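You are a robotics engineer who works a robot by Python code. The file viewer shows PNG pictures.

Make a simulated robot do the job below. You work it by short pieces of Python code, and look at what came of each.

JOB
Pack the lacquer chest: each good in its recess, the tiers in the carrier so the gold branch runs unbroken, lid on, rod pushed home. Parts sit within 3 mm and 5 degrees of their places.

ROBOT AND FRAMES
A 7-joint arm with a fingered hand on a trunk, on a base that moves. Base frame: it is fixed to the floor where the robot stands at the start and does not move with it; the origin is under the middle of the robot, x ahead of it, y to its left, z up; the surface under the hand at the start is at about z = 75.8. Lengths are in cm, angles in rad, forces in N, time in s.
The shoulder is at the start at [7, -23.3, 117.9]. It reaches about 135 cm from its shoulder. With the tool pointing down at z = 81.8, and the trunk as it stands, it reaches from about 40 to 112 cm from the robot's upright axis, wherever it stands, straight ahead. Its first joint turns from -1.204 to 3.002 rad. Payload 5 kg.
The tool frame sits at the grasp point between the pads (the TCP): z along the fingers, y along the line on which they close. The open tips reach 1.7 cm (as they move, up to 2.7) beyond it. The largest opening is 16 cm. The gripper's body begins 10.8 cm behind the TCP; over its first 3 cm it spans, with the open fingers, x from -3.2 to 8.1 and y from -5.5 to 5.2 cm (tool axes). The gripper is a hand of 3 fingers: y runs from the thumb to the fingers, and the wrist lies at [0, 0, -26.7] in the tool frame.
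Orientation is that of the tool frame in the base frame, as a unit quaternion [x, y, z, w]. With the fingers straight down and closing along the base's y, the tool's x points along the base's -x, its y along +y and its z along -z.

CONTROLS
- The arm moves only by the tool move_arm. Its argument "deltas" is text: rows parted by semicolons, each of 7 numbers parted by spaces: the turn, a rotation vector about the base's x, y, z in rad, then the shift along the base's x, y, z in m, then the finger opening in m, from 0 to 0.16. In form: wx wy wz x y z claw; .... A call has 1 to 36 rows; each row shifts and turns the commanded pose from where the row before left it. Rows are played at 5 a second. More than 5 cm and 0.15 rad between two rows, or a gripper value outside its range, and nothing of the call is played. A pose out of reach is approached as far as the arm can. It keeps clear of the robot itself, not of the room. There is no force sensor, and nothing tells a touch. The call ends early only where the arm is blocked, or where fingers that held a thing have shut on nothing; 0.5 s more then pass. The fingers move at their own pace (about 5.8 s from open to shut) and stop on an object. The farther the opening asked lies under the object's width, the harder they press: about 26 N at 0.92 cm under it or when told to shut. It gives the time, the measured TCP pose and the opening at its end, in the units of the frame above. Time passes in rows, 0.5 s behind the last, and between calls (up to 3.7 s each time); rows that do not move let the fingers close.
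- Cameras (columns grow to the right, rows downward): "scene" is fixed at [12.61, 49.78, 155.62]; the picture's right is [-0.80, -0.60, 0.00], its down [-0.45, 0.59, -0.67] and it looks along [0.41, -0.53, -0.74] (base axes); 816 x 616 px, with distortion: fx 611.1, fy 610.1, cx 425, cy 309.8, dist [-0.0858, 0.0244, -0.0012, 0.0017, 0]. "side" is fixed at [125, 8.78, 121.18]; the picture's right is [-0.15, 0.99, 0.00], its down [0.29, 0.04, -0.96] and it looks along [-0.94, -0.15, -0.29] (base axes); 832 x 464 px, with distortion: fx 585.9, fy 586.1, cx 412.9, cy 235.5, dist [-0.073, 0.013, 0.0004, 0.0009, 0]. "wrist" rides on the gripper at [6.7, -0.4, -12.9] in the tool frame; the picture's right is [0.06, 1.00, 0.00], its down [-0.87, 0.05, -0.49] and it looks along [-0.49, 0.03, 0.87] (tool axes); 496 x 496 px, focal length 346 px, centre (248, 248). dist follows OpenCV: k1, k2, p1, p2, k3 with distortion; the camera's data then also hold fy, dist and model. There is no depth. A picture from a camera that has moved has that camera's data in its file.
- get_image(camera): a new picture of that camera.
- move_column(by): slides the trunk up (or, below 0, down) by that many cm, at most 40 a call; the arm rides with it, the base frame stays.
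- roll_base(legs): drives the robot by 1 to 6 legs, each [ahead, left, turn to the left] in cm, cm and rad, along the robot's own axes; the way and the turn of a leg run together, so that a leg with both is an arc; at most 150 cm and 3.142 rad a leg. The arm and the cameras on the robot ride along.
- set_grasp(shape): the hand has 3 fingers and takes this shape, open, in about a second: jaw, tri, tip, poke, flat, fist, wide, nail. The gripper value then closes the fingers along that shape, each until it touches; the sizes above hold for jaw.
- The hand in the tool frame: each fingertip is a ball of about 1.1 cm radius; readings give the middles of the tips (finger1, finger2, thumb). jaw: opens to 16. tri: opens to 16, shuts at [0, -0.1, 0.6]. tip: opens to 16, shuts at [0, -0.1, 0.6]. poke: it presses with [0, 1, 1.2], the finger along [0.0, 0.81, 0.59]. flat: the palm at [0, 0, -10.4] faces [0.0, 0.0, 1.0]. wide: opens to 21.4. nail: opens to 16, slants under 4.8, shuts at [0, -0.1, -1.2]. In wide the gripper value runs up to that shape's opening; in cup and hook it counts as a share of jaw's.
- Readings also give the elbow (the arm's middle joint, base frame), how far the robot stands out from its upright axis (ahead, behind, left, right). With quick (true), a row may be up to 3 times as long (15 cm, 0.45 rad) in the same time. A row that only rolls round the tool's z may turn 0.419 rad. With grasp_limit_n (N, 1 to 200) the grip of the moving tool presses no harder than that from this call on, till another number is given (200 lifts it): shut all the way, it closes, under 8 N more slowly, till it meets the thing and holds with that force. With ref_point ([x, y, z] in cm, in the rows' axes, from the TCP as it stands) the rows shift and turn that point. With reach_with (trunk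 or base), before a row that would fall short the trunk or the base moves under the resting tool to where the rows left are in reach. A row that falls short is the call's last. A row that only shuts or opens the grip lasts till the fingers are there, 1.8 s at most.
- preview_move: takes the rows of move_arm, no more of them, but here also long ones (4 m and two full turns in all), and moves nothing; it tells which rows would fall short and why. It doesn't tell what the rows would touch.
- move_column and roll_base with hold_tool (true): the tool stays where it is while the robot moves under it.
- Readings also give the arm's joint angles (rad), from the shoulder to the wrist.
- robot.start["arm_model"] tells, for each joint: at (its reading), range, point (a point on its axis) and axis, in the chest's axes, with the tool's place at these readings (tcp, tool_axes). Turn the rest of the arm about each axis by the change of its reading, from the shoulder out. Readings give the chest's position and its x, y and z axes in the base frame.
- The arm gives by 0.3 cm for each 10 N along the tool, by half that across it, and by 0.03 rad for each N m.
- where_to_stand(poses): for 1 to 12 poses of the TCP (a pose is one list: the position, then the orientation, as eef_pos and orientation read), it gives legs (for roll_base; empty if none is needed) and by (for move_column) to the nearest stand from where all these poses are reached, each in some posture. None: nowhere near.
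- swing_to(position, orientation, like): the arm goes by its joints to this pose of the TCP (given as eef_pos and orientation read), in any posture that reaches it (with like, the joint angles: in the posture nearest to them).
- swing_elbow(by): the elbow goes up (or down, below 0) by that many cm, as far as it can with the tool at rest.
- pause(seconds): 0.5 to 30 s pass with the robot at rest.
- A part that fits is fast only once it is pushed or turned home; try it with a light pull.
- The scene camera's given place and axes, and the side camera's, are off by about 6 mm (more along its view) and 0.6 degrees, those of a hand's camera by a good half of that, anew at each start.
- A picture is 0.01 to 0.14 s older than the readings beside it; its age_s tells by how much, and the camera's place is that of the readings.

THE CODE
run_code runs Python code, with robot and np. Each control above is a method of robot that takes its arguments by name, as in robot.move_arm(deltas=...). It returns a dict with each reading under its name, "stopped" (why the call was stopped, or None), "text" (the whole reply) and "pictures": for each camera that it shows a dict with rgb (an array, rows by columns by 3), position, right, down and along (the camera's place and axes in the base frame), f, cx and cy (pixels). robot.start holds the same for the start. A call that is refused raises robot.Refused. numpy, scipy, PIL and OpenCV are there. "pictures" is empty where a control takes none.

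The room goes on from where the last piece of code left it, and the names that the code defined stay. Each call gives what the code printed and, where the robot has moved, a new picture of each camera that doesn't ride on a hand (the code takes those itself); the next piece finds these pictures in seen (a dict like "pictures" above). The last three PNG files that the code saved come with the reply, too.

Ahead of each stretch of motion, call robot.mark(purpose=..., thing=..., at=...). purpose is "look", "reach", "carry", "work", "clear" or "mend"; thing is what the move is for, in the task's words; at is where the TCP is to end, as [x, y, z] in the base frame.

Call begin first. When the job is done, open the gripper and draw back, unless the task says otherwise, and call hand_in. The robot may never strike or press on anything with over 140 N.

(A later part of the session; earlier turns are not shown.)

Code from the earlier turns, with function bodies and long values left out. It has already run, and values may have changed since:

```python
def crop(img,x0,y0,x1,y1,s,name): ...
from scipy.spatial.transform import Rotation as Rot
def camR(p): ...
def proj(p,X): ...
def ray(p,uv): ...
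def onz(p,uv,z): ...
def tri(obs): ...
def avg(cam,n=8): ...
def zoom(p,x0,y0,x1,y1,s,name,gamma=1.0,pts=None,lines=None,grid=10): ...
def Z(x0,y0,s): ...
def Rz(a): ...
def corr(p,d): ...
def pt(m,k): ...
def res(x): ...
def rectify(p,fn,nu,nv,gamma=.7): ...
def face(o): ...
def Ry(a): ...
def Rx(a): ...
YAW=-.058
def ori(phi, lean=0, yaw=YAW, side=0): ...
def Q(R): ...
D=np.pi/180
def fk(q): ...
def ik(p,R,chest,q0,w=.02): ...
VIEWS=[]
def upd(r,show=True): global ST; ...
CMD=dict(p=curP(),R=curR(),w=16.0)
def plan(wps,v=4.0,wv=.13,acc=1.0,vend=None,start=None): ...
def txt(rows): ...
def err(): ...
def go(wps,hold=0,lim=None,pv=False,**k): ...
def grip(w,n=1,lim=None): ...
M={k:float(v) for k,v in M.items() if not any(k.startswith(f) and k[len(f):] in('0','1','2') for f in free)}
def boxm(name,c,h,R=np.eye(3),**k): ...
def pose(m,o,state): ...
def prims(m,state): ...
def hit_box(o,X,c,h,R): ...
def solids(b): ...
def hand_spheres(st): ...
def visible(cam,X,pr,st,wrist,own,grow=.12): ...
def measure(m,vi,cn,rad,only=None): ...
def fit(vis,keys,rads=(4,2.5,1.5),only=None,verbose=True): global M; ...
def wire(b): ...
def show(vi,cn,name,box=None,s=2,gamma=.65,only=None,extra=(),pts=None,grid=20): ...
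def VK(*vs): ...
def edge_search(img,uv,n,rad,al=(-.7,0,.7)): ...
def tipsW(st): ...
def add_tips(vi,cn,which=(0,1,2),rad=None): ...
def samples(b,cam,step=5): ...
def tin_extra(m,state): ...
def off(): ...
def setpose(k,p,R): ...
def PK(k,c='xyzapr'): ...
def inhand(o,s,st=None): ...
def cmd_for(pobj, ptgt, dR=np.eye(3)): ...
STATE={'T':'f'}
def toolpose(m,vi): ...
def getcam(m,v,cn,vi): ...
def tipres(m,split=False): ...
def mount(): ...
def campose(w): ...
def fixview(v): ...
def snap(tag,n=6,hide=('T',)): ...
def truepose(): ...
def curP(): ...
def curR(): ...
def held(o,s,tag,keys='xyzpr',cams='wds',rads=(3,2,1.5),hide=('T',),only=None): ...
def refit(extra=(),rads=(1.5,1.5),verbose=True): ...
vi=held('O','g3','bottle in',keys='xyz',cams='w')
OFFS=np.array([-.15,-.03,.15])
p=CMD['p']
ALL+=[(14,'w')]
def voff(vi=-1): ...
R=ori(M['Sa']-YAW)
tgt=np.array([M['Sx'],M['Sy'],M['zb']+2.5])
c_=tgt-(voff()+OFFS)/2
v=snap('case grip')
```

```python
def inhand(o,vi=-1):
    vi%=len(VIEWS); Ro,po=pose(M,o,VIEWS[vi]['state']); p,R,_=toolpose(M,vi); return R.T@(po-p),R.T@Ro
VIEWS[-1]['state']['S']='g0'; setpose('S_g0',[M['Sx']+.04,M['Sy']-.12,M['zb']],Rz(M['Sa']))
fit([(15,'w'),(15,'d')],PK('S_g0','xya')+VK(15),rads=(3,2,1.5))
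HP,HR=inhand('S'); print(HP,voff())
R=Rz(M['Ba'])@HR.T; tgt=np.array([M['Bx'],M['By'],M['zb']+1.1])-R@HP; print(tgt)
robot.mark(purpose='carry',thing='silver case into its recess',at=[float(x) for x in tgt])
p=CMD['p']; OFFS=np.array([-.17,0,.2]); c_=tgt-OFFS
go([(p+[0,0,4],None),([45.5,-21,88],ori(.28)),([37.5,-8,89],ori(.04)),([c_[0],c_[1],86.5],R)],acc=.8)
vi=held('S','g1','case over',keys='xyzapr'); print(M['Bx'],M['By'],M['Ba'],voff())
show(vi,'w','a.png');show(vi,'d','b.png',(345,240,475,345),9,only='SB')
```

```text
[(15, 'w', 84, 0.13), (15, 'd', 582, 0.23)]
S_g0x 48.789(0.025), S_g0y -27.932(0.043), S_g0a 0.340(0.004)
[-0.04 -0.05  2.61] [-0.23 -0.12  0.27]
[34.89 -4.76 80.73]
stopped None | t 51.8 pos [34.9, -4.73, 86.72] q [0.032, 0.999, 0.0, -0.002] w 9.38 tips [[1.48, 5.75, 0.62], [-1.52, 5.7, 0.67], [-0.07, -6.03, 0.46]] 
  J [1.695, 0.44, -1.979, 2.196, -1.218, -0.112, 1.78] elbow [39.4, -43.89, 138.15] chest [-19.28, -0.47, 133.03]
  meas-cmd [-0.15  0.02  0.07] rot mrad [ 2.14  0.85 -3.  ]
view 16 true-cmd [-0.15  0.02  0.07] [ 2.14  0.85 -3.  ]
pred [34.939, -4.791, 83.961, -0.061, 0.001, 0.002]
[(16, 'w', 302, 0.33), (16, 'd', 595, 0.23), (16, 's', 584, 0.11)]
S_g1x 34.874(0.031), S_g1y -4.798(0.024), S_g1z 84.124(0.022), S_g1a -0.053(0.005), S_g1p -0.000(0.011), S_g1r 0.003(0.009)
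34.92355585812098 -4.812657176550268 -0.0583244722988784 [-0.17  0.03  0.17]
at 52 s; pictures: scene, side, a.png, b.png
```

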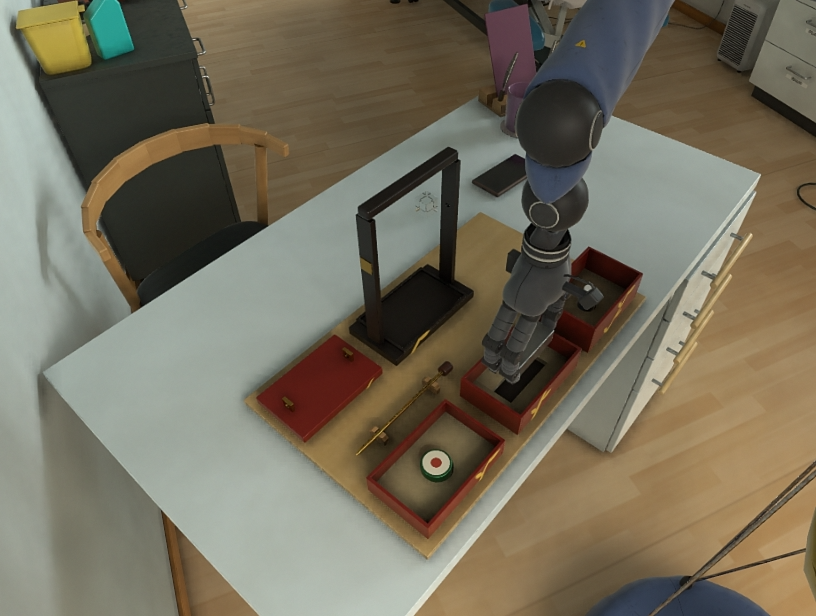

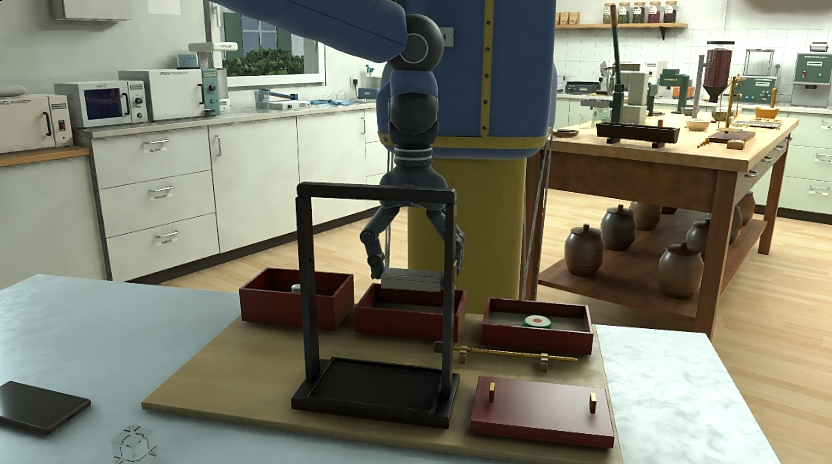

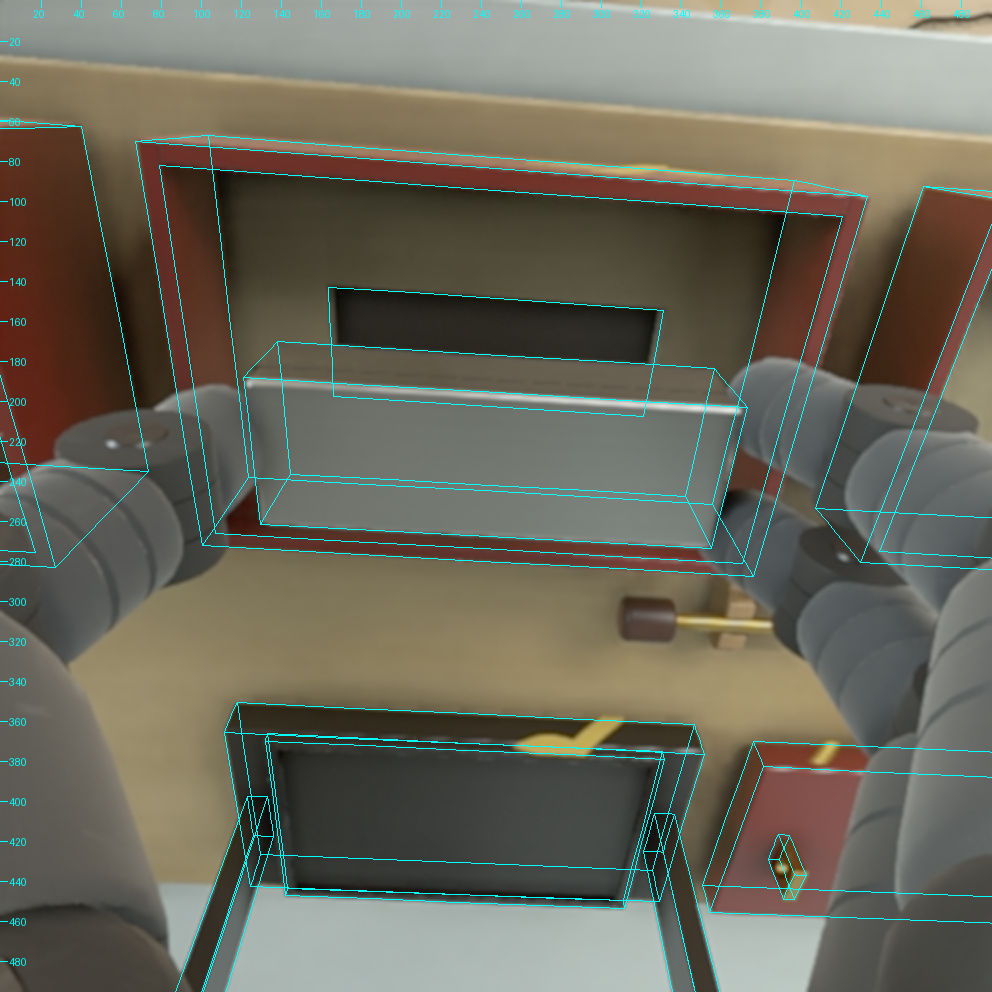

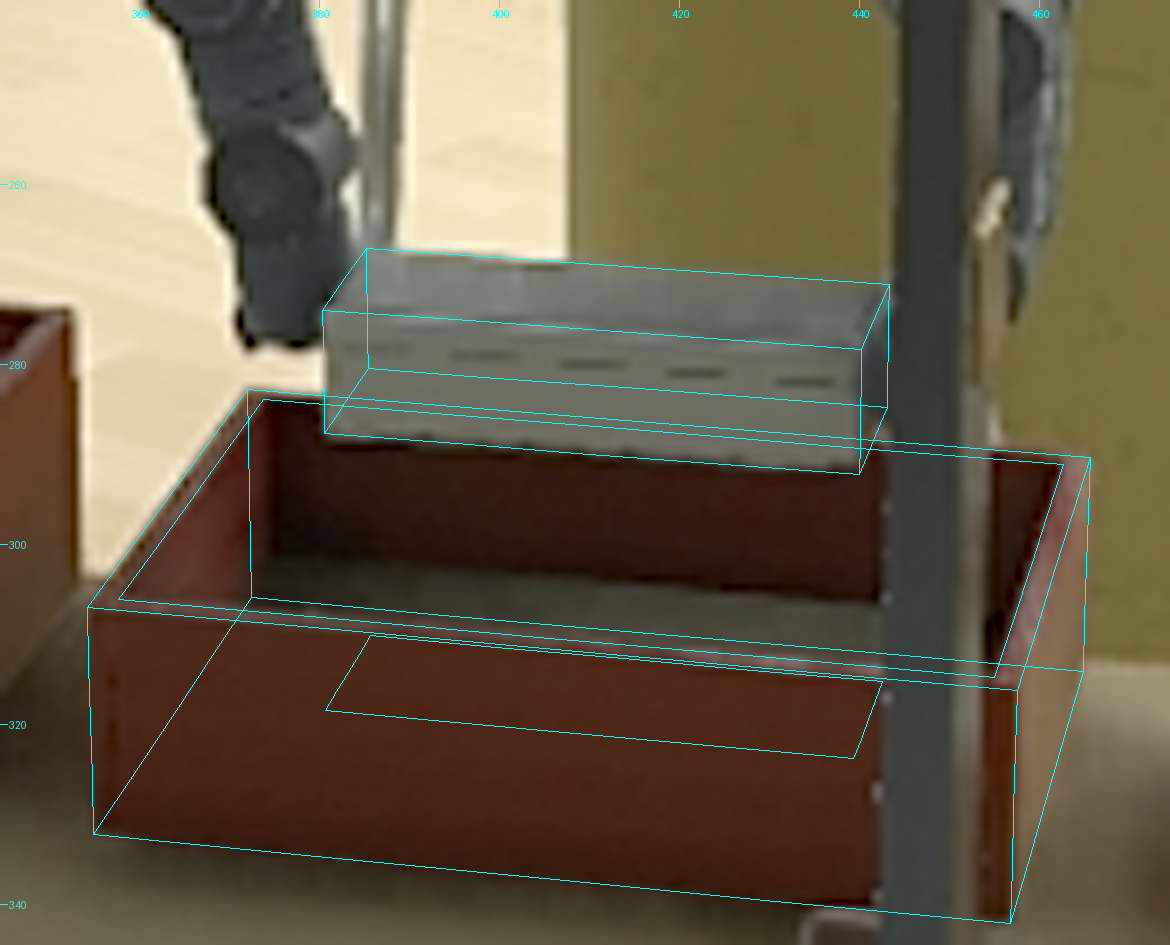

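```python
HP,HR=inhand('S'); p=CMD['p']; dz=M['zb']+2.0-M['S_g1z']
go([(p+[.02,-.01,dz/2],Rz(-.002)@CMD['R']),(p+[.02,-.01,dz],None)],v=2,acc=.6)
vi=held('S','g2','case mouth',keys='xyza',cams='wd'); print(M['Bx'],M['By'],M['Ba'],voff())
show(vi,'w','a.png',(100,130,400,290),4);zoom(VIEWS[vi]['w'],100,130,400,290,4,'b.png',.55);zoom(VIEWS[vi]['s'],450,320,560,430,8,'c.png',.55)
```

```text
stopped None | t 53.4 pos [34.87, -4.77, 81.78] q [0.032, 0.999, 0.0, -0.003] w 9.38 tips [[1.48, 5.75, 0.62], [-1.52, 5.7, 0.67], [-0.07, -6.03, 0.46]] 
  J [1.632, 0.429, -2.021, 2.152, -1.182, -0.18, 1.744] elbow [39.59, -43.35, 134.55] chest [-19.33, -0.49, 132.85]
  meas-cmd [-0.15 -0.07  0.24] rot mrad [ 2.49  1.43 -0.9 ]
view 17 true-cmd [-0.15 -0.07  0.24] [ 2.49  1.43 -0.9 ]
pred [34.917, -4.907, 79.096, -0.06, 0.001, 0.003]
[(17, 'w', 214, 0.3), (17, 'd', 588, 0.23)]
S_g2x 34.992(0.016), S_g2y -4.891(0.020), S_g2z 79.074(0.023), S_g2a -0.054(0.004)
34.92355585812098 -4.812657176550268 -0.0583244722988784 [-0.05 -0.02  0.16]
at 53 s; pictures: scene, side, a.png, b.png, c.png
```

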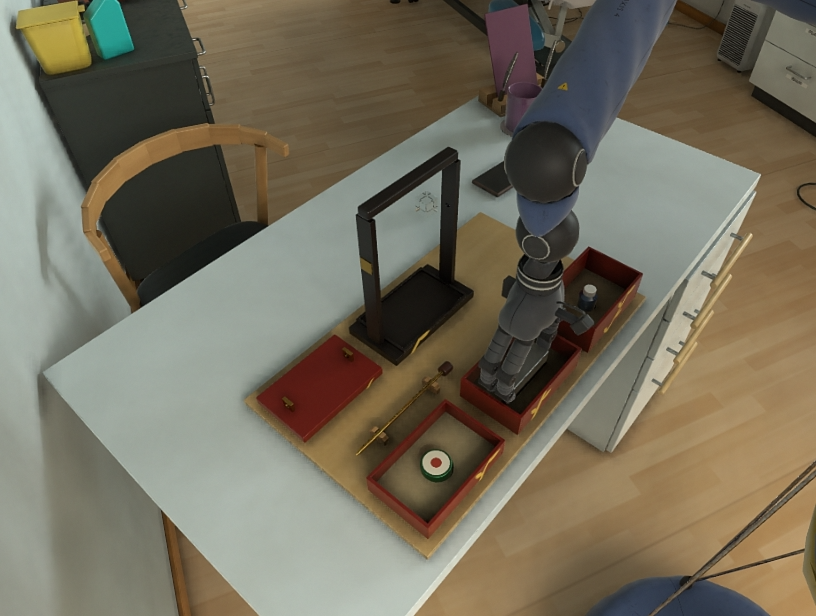

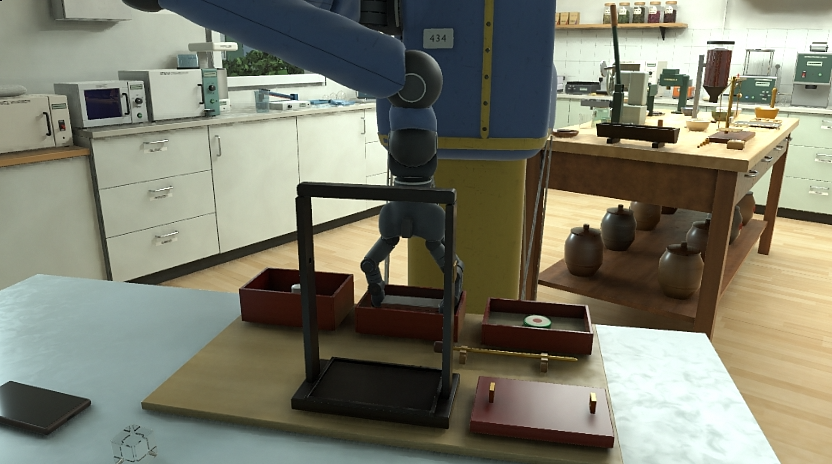

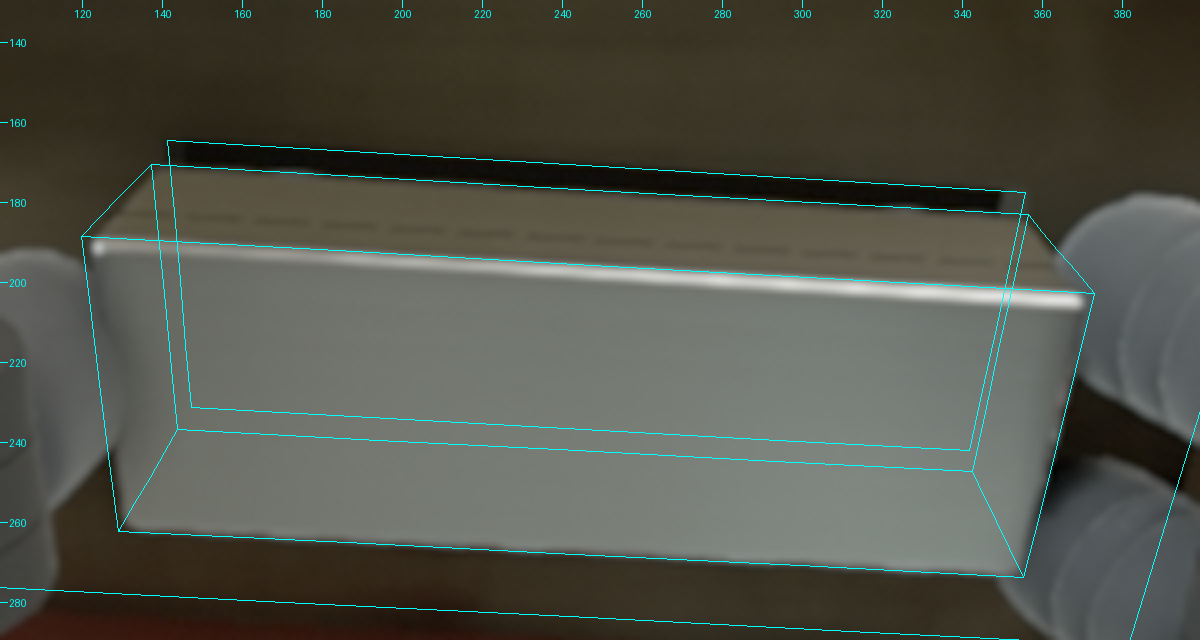

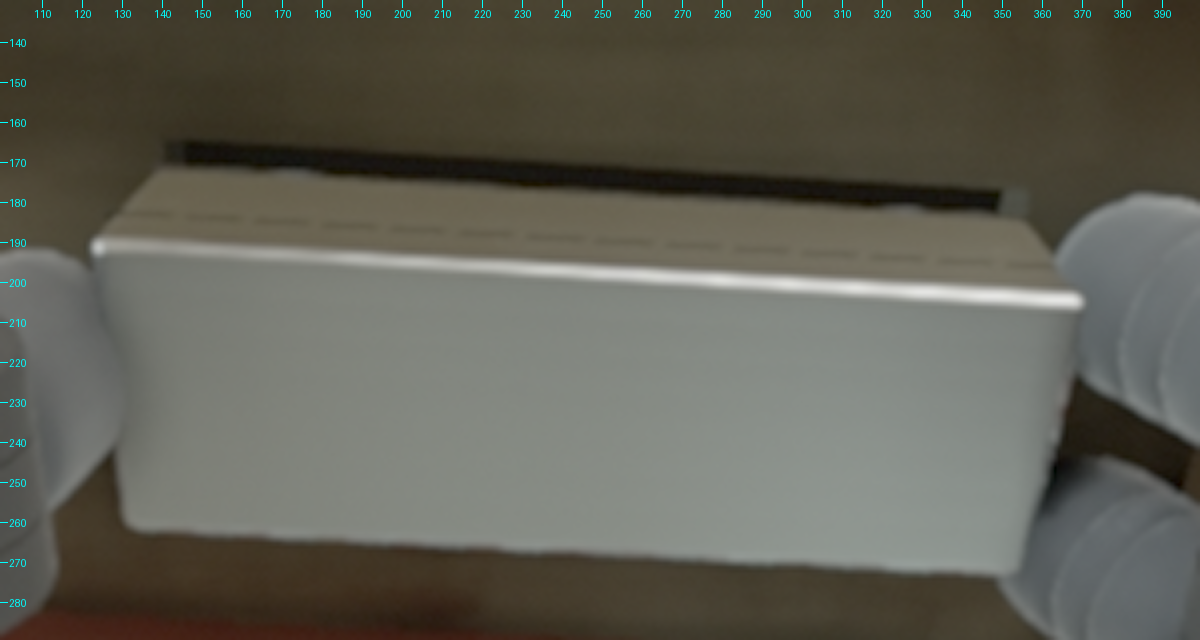

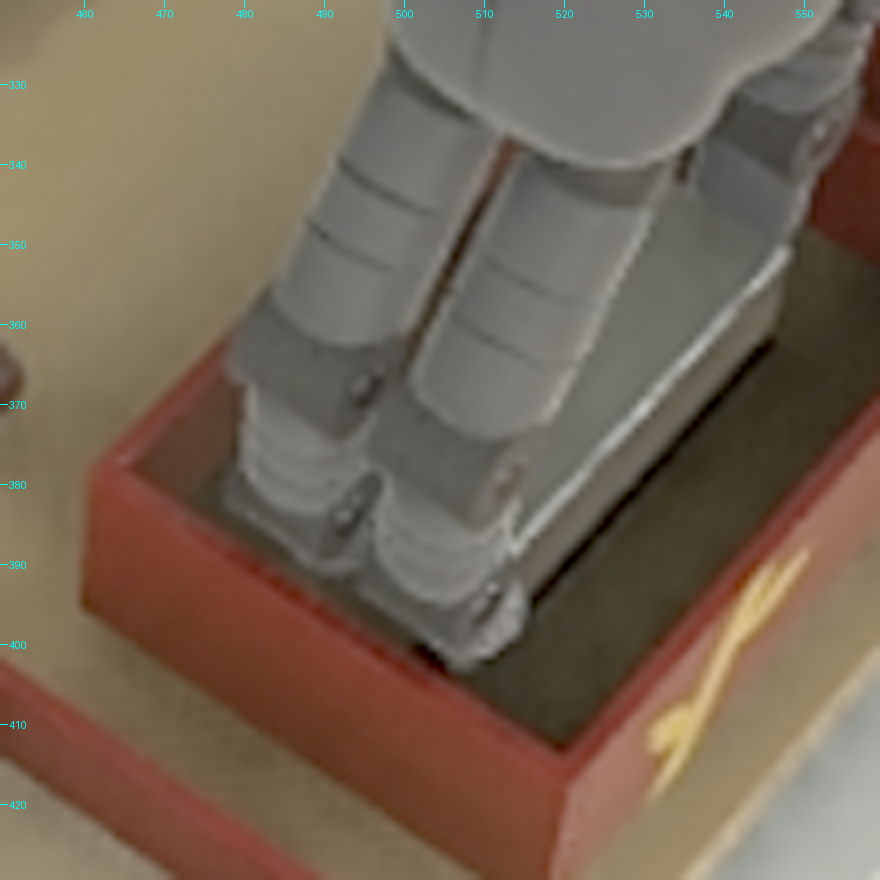

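```python
HP,HR=inhand('S'); p=CMD['p']
go([(p+[-.06,.075,-.2],Rz(-.002)@CMD['R']),(p+[-.06,.075,-.85],None)],v=.5,acc=.25)
vi=held('S','g3','case in',keys='xyzar',cams='wd'); print(M['Bx'],M['By'],M['Ba'],voff(),inhand('S')[0],HP)
zoom(VIEWS[vi]['w'],100,130,400,290,4,'b.png',.55);zoom(VIEWS[vi]['s'],450,320,560,430,8,'c.png',.55)
```

```text
stopped None | t 54.4 pos [34.94, -4.6, 80.95] q [0.033, 0.999, 0.001, -0.001] w 9.36 tips [[1.48, 5.75, 0.62], [-1.52, 5.7, 0.67], [-0.07, -6.03, 0.46]] 
  J [1.62, 0.428, -2.025, 2.145, -1.176, -0.192, 1.737] elbow [39.77, -43.38, 133.62] chest [-19.36, -0.52, 132.85]
  meas-cmd [-0.14  0.06  0.33] rot mrad [6.36 1.55 0.39]
view 18 true-cmd [-0.14  0.06  0.33] [6.36 1.55 0.39]
pred [34.841, -4.718, 78.393, -0.055, 0.001, 0.01]
[(18, 'w', 172, 0.33), (18, 'd', 583, 0.23)]
S_g3x 34.904(0.017), S_g3y -4.889(0.020), S_g3z 78.367(0.020), S_g3a -0.060(0.006), S_g3r 0.001(0.009)
34.92355585812098 -4.812657176550268 -0.0583244722988784 [-0.06 -0.07  0.29] [ 0.04 -0.13  2.47] [ 0.02 -0.1   2.49]
at 54 s; pictures: scene, side, b.png, c.png
```

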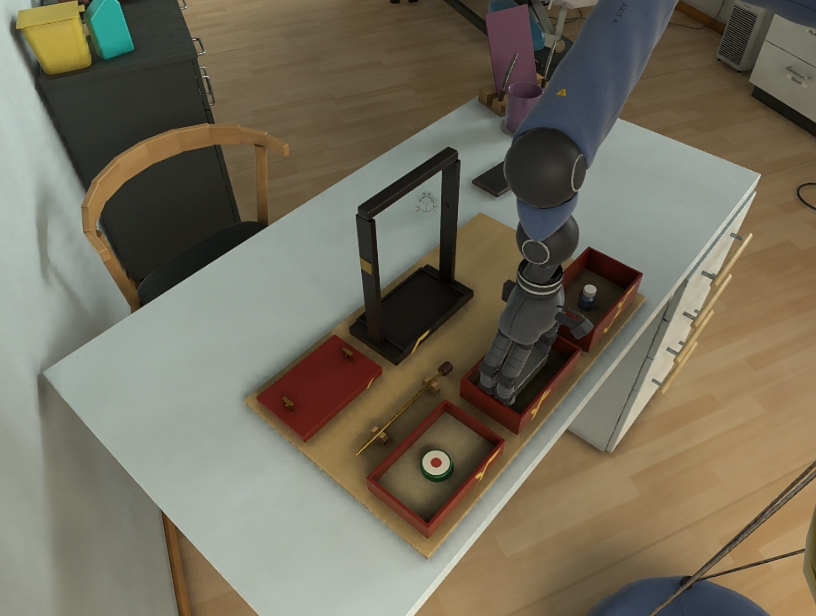

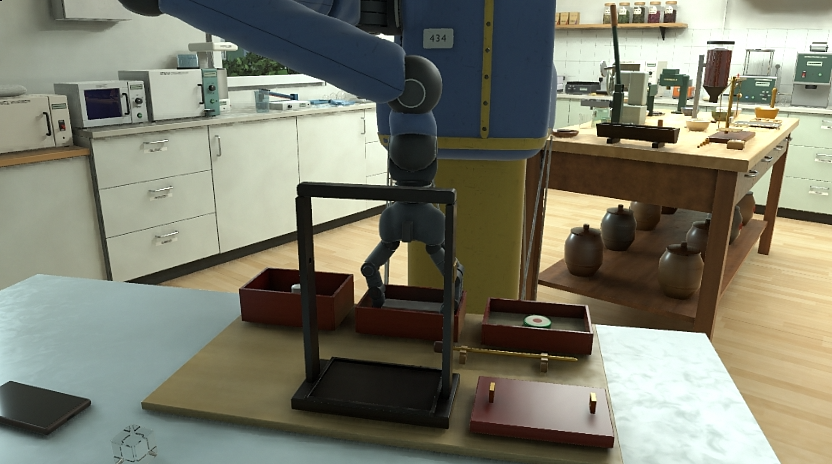

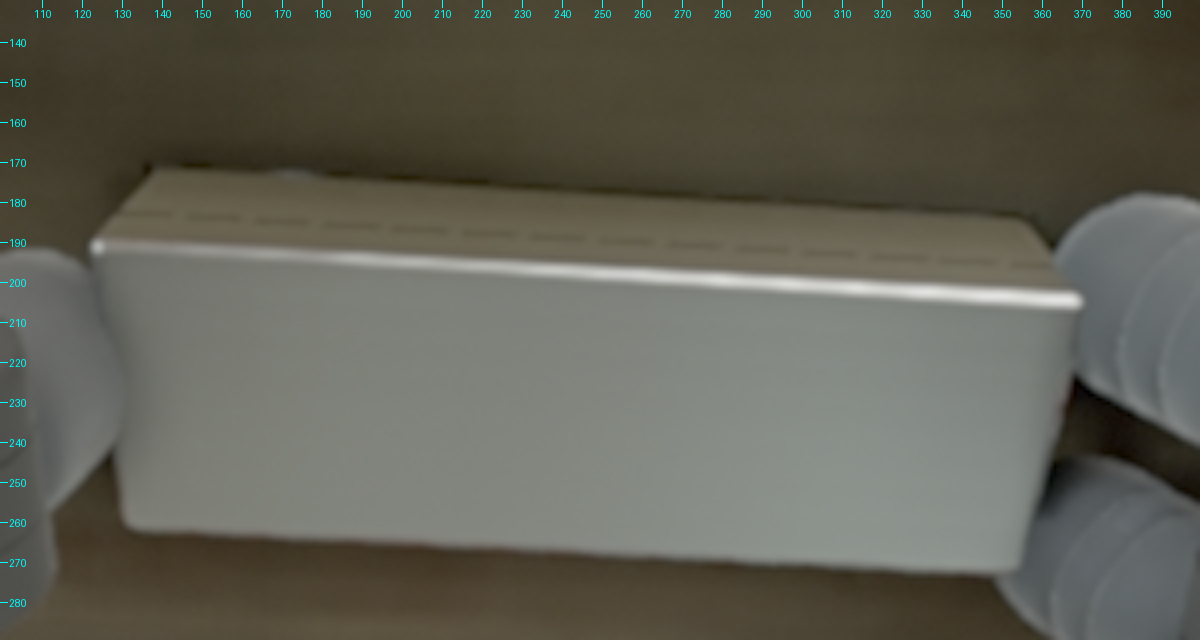

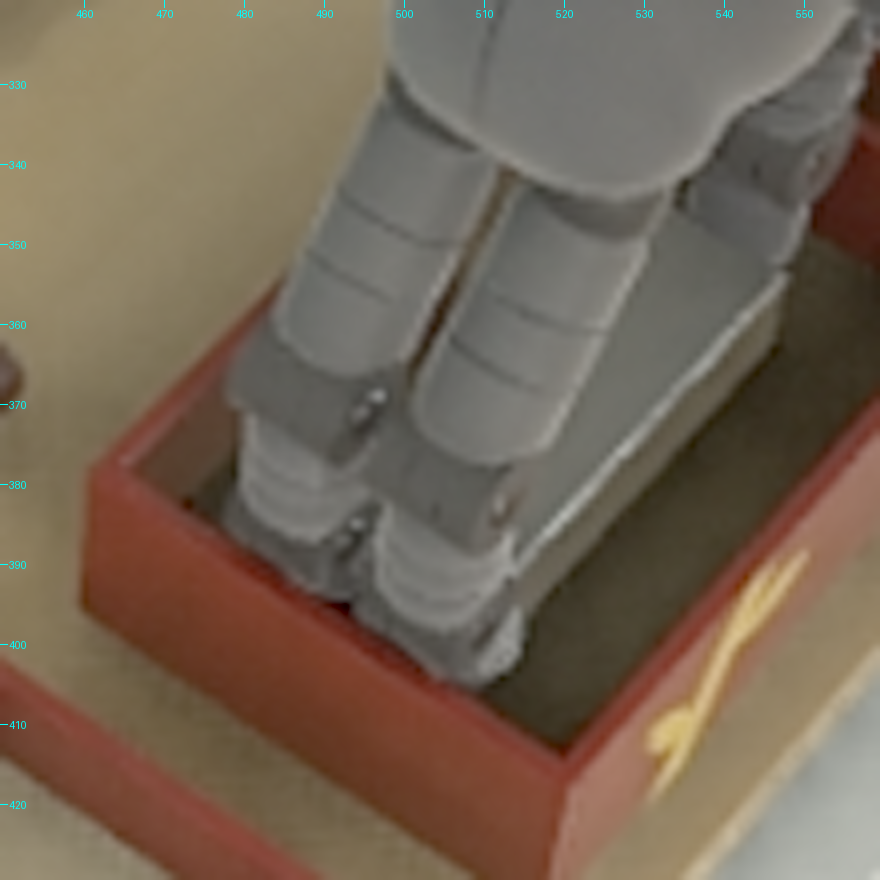

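```python
p=CMD['p']
go([(p+[0,.03,-.15],None)],v=.5,acc=.3)
robot.mark(purpose='clear',thing='silver case',at=[34.9,-4.7,86.])
grip(10.1)
go([(CMD['p']+[0,0,5.5],None)],v=2.5,acc=.8)
STATE['S']='f'; setpose('S_f',[M['Bx'],M['By'],M['zb']+.78],Rz(M['Ba']))
STATE['B']='r1'; setpose('B_r1',[M['Bx'],M['By'],M['zb']],Rz(M['Ba']))
v=snap('case done'); vi=len(VIEWS)-1
fit([(vi,c) for c in 'wds'],PK('S_f','xyzar')+PK('B_r1','xya')+VK(vi),rads=(3,2,1.5))
show(vi,'w','a.png',(50,50,450,310),3)
```

```text
stopped None | t 55.1 pos [34.96, -4.7, 80.73] q [0.033, 0.999, 0.002, -0.001] w 9.36 tips [[1.48, 5.75, 0.62], [-1.52, 5.7, 0.67], [-0.07, -6.03, 0.46]] 
  J [1.616, 0.428, -2.025, 2.143, -1.175, -0.194, 1.735] elbow [39.57, -43.41, 133.37] chest [-19.35, -0.51, 132.86]
  meas-cmd [-0.12 -0.02  0.35] rot mrad [7.84 0.07 0.78]
stopped None | t 56.4 pos [35.05, -4.79, 80.68] q [0.033, 0.999, 0.002, -0.001] w 10.09 tips [[1.51, 6.0, 0.81], [-1.53, 6.1, 0.74], [0.04, -6.32, 0.48]] 
  J [1.616, 0.428, -2.025, 2.142, -1.175, -0.195, 1.733] elbow [39.57, -43.41, 133.37] chest [-19.35, -0.51, 132.85]
  meas-cmd [-0.07  0.06  0.14] rot mrad [7.27 1.33 1.81]
stopped None | t 58.1 pos [35.12, -5.04, 86.18] q [0.033, 0.999, 0.0, -0.001] w 10.13 tips [[1.48, 6.07, 0.64], [-1.53, 6.14, 0.68], [0.04, -6.32, 0.48]] 
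  J [1.693, 0.442, -1.984, 2.194, -1.213, -0.115, 1.775] elbow [39.45, -44.07, 137.96] chest [-19.41, -0.33, 132.96]
  meas-cmd [-0.09 -0.25  0.26] rot mrad [2.85 1.11 0.12]
view 19 true-cmd [-0.09 -0.25  0.26] [2.85 1.11 0.12]
[(19, 'w', 282, 0.3), (19, 'd', 596, 0.23), (19, 's', 584, 0.11)]
S_fx 34.921(0.017), S_fy -4.400(0.019), S_fz 77.767(0.027), S_fa -0.055(0.005), S_fr 0.009(0.006), B_r1x 34.934(0.011), B_r1y -4.334(0.011), B_r1a -0.062(0.001)
at 58 s; pictures: scene, side, a.png
```

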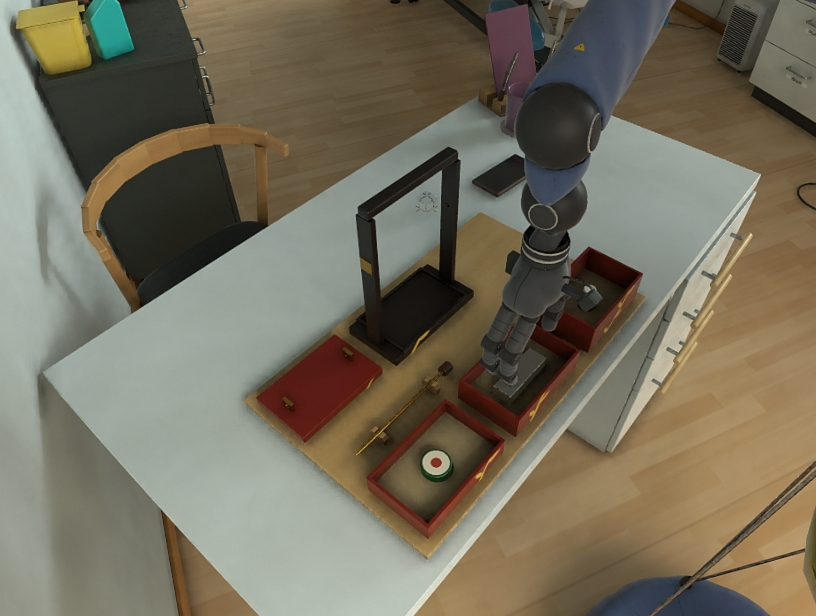

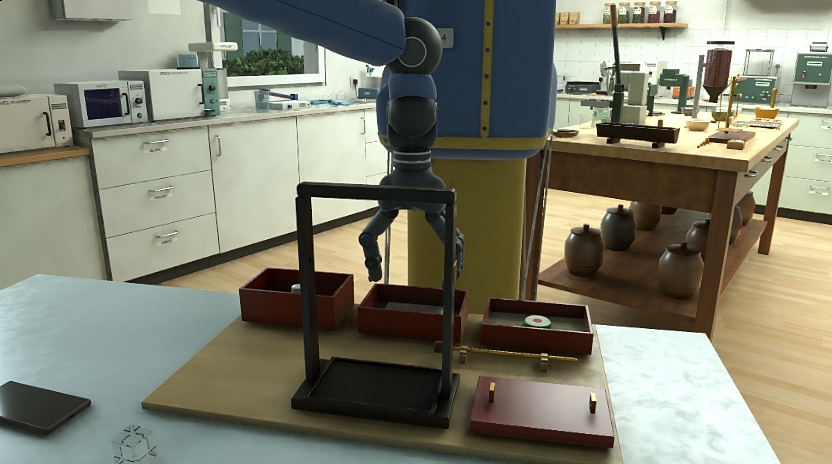

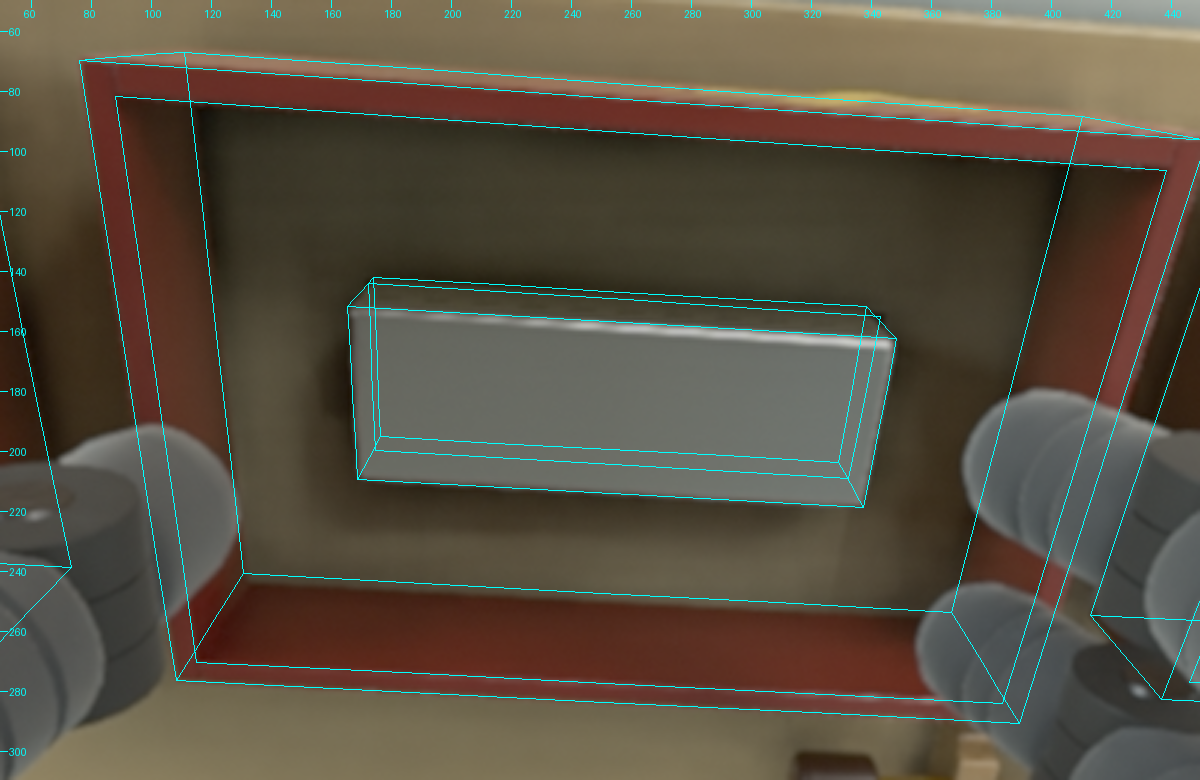

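```python
def wallgrasp(o,lean,depth):
    Ro,po=pose(M,o,STATE); yaw=np.arctan2(Ro[1,0],Ro[0,0]); R=ori(90*D,lean,yaw)
    mid=po+Ro@[-M['W']/2+M['wall']/2,0,M['foot']+M['h'+o]-depth]
    return mid-R@[0,.05,.55],R
tgt,R=wallgrasp('B',7*D,1.15); OFFS=np.array([-.12,-.05,.2]); c_=tgt-OFFS; print(tgt)
Wp=[([c_[0]+.6,c_[1],86],ori(82*D,6*D),2.0),(c_+[0,0,3],R),(c_,R)]
go(Wp,pv=True,v=2.5,wv=.11,acc=.8,vend=.5)
robot.mark(purpose='reach',thing='bottom tier (with the silver case)',at=[float(x) for x in tgt])
go(Wp,v=2.5,wv=.11,acc=.8,vend=.5)
v=snap('B pre'); vi=len(VIEWS)-1; fit([(vi,'w')],VK(vi),rads=(3,2,1.5)); print(toolpose(M,vi)[0]-tgt, voff()); show(-1,'w','c.png')
```

```text
[29.7  -4.01 81.33]
20 every row is in reach
fingertips at the last pose, as now bent (base frame): [[23.7, -5.1, 80.0], [23.8, -2.1, 80.0], [36.0, -4.4, 81.6]]
stopped None | t 62.6 pos [29.75, -4.04, 81.28] q [-0.684, 0.726, -0.044, 0.044] w 1.91 tips [[1.51, 1.97, 0.56], [-1.45, 1.94, 0.59], [0.01, -2.2, 0.5]] 
  J [1.667, 0.328, -2.119, 2.3, -1.161, -0.382, 0.394] elbow [41.3, -38.22, 136.05] chest [-19.49, -0.32, 132.89]
  meas-cmd [ 0.05 -0.19  0.16] rot mrad [ 3.75 -1.85  1.58]
view 20 true-cmd [ 0.05 -0.19  0.16] [ 3.75 -1.85  1.58]
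[(20, 'w', 216, 0.33)]

[-0.   -0.02 -0.03] [-0.12 -0.07  0.17]
at 63 s; pictures: scene, side, c.png
```

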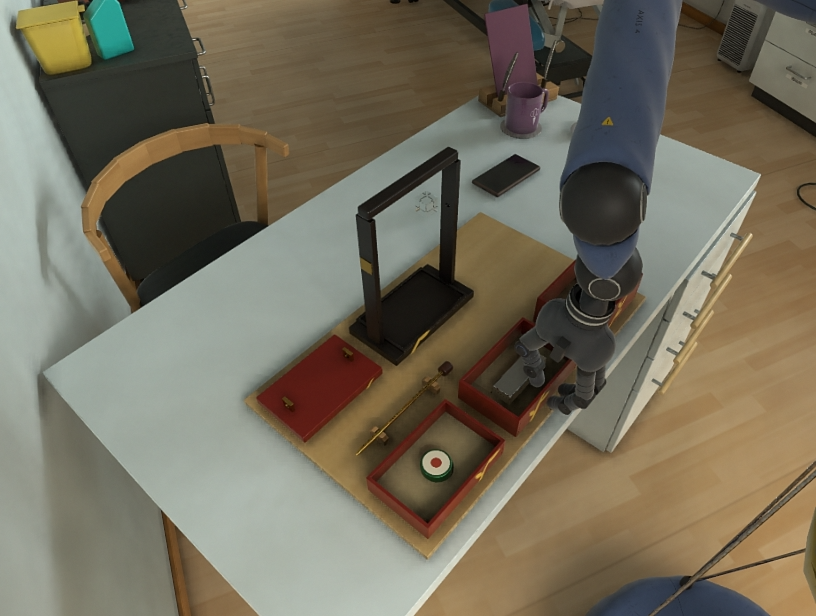

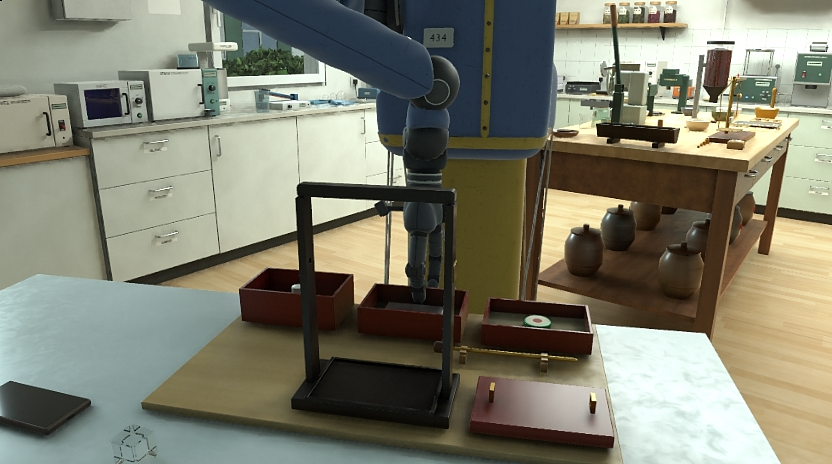

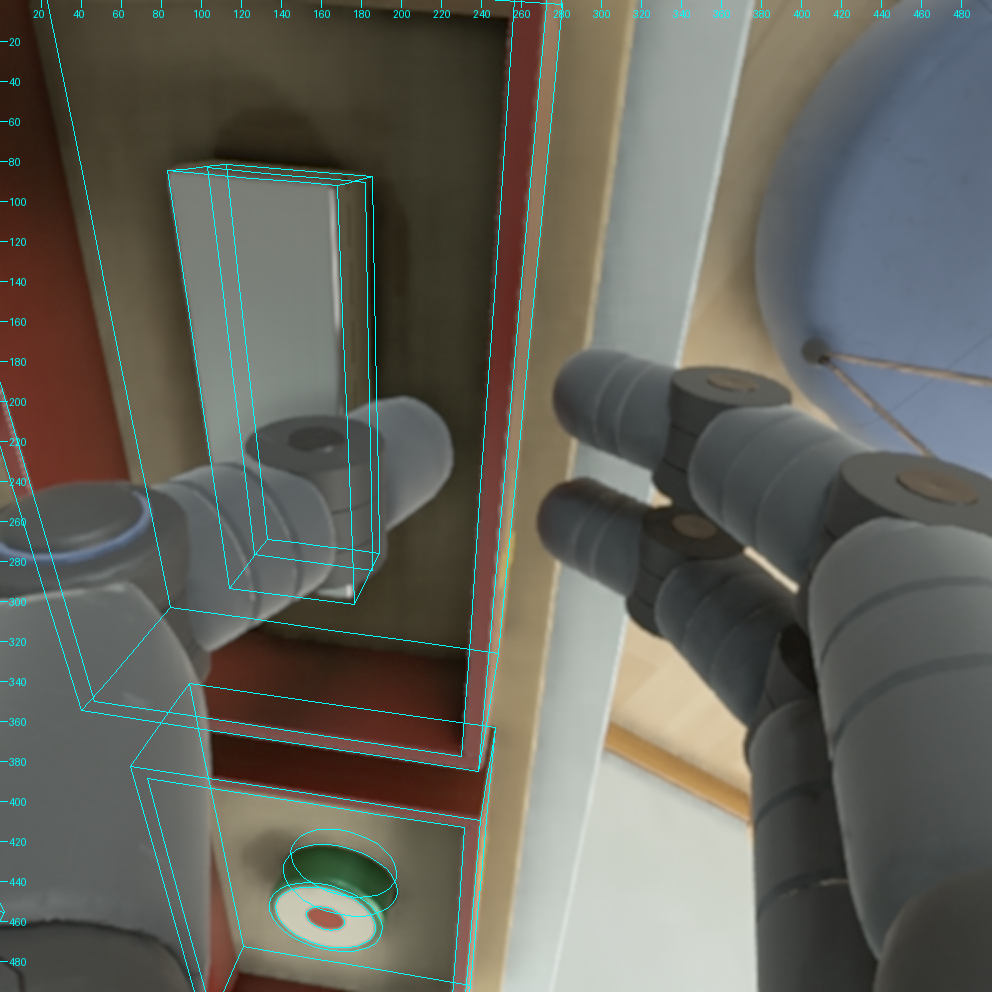

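```python
_pose=pose; REL={}; HOST=dict(S='B',T='C',O='A')
for g_,h_ in HOST.items():
    Rg,pg=_pose(M,g_,STATE);Rh,ph=_pose(M,h_,STATE); REL[g_]=(Rh.T@Rg,Rh.T@(pg-ph)); STATE[g_]='in'
def pose(m,o,state):
    if state.get(o)=='in':
        Rh,ph=_pose(m,HOST[o],state); return Rh@REL[o][0],ph+Rh@REL[o][1]
    return _pose(m,o,state)
HP,HR=inhand('B')
grip(0,2,lim=200)
vi=held('B','g0','B grip',keys='xyzapr')
show(vi,'w','c.png')
```

```text
stopped None | t 64.0 pos [29.76, -4.11, 81.26] q [-0.684, 0.727, -0.043, 0.043] w 0.15 tips [[1.51, 1.07, 0.67], [-1.52, 1.05, 0.52], [-0.04, -1.16, 0.44]] 
  J [1.667, 0.328, -2.119, 2.3, -1.161, -0.382, 0.393] elbow [41.13, -38.23, 136.16] chest [-19.46, -0.32, 132.88]
  meas-cmd [-0.06 -0.21  0.11] rot mrad [ 4.47 -0.83  3.4 ]
view 21 true-cmd [-0.06 -0.21  0.11] [ 4.47 -0.83  3.4 ]
pred [34.99, -4.494, 76.96, -0.064, 0.001, -0.003]
[(21, 'w', 203, 0.38), (21, 'd', 591, 0.23), (21, 's', 511, 0.1)]
B_g0x 34.952(0.018), B_g0y -4.320(0.015), B_g0z 77.073(0.016), B_g0a -0.058(0.002), B_g0p 0.004(0.003), B_g0r -0.000(0.002)
at 64 s; pictures: scene, side, c.png
```

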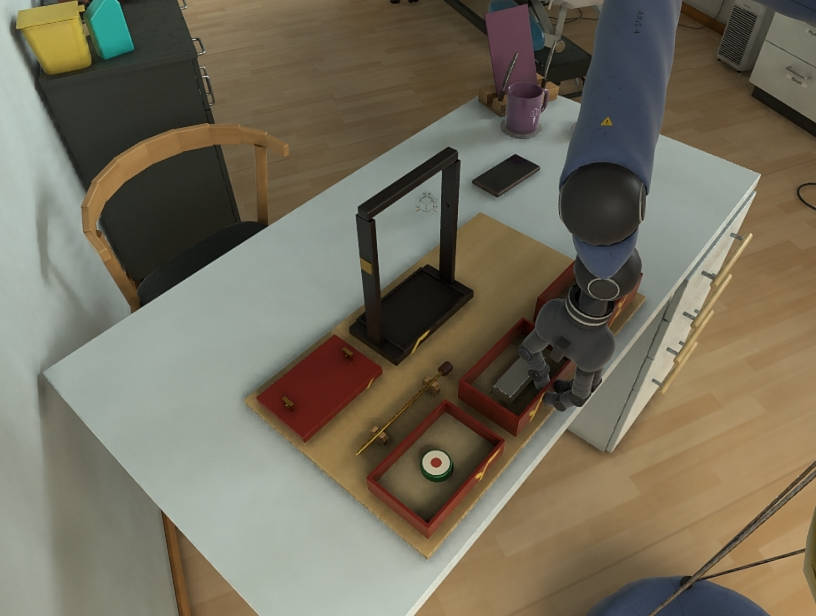

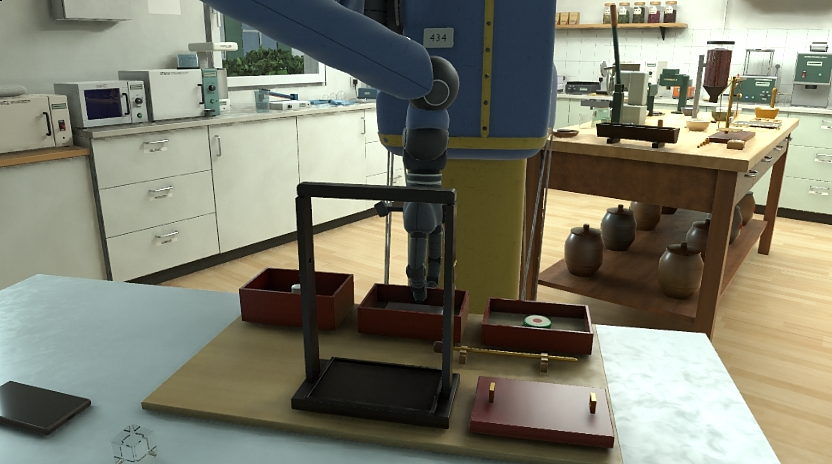

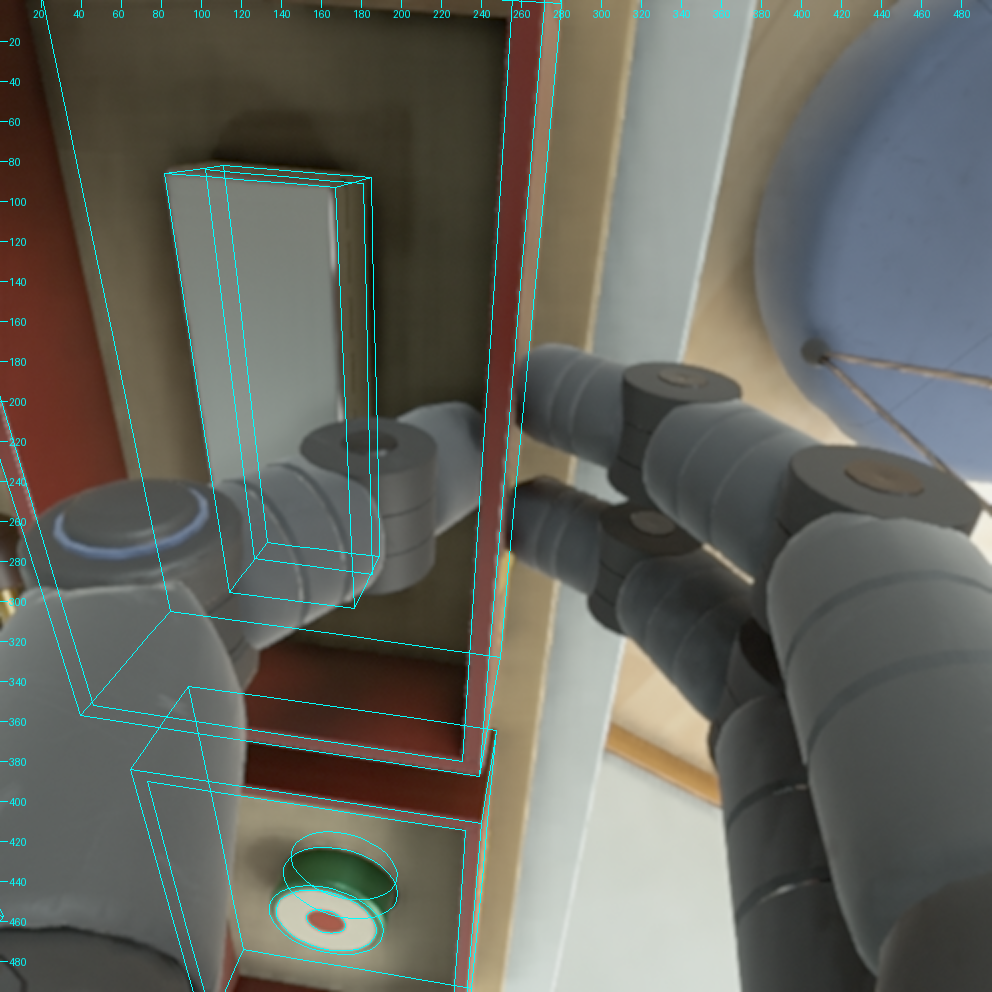

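```python
HP,HR=inhand('B')
ZB=M['zb']+M['Kh']
tgt=np.array([M['Kx'],M['Ky'],ZB])-CMD['R']@HP
robot.mark(purpose='carry',thing='bottom tier into the carrier',at=[float(x) for x in tgt])
go([(CMD['p']+[0,0,2],None)],v=.8,acc=.4)
vi=held('B','g1','B lift',keys='')
show(vi,'w','a.png');show(vi,'d','b.png',(345,240,485,355),8,only='SB')
```

```text
stopped None | t 65.3 pos [29.74, -4.0, 83.36] q [-0.684, 0.727, -0.044, 0.042] w 0.15 tips [[1.51, 1.07, 0.67], [-1.52, 1.05, 0.52], [-0.04, -1.16, 0.44]] 
  J [1.698, 0.333, -2.096, 2.32, -1.178, -0.342, 0.41] elbow [41.31, -38.49, 138.05] chest [-19.47, -0.3, 132.88]
  meas-cmd [-0.03 -0.2   0.3 ] rot mrad [-0.68  2.22  1.28]
view 22 true-cmd [-0.03 -0.2   0.3 ] [-0.68  2.22  1.28]
pred [34.988, -4.489, 79.267, -0.062, 0.006, -0.008]
at 65 s; pictures: scene, side, a.png, b.png
```

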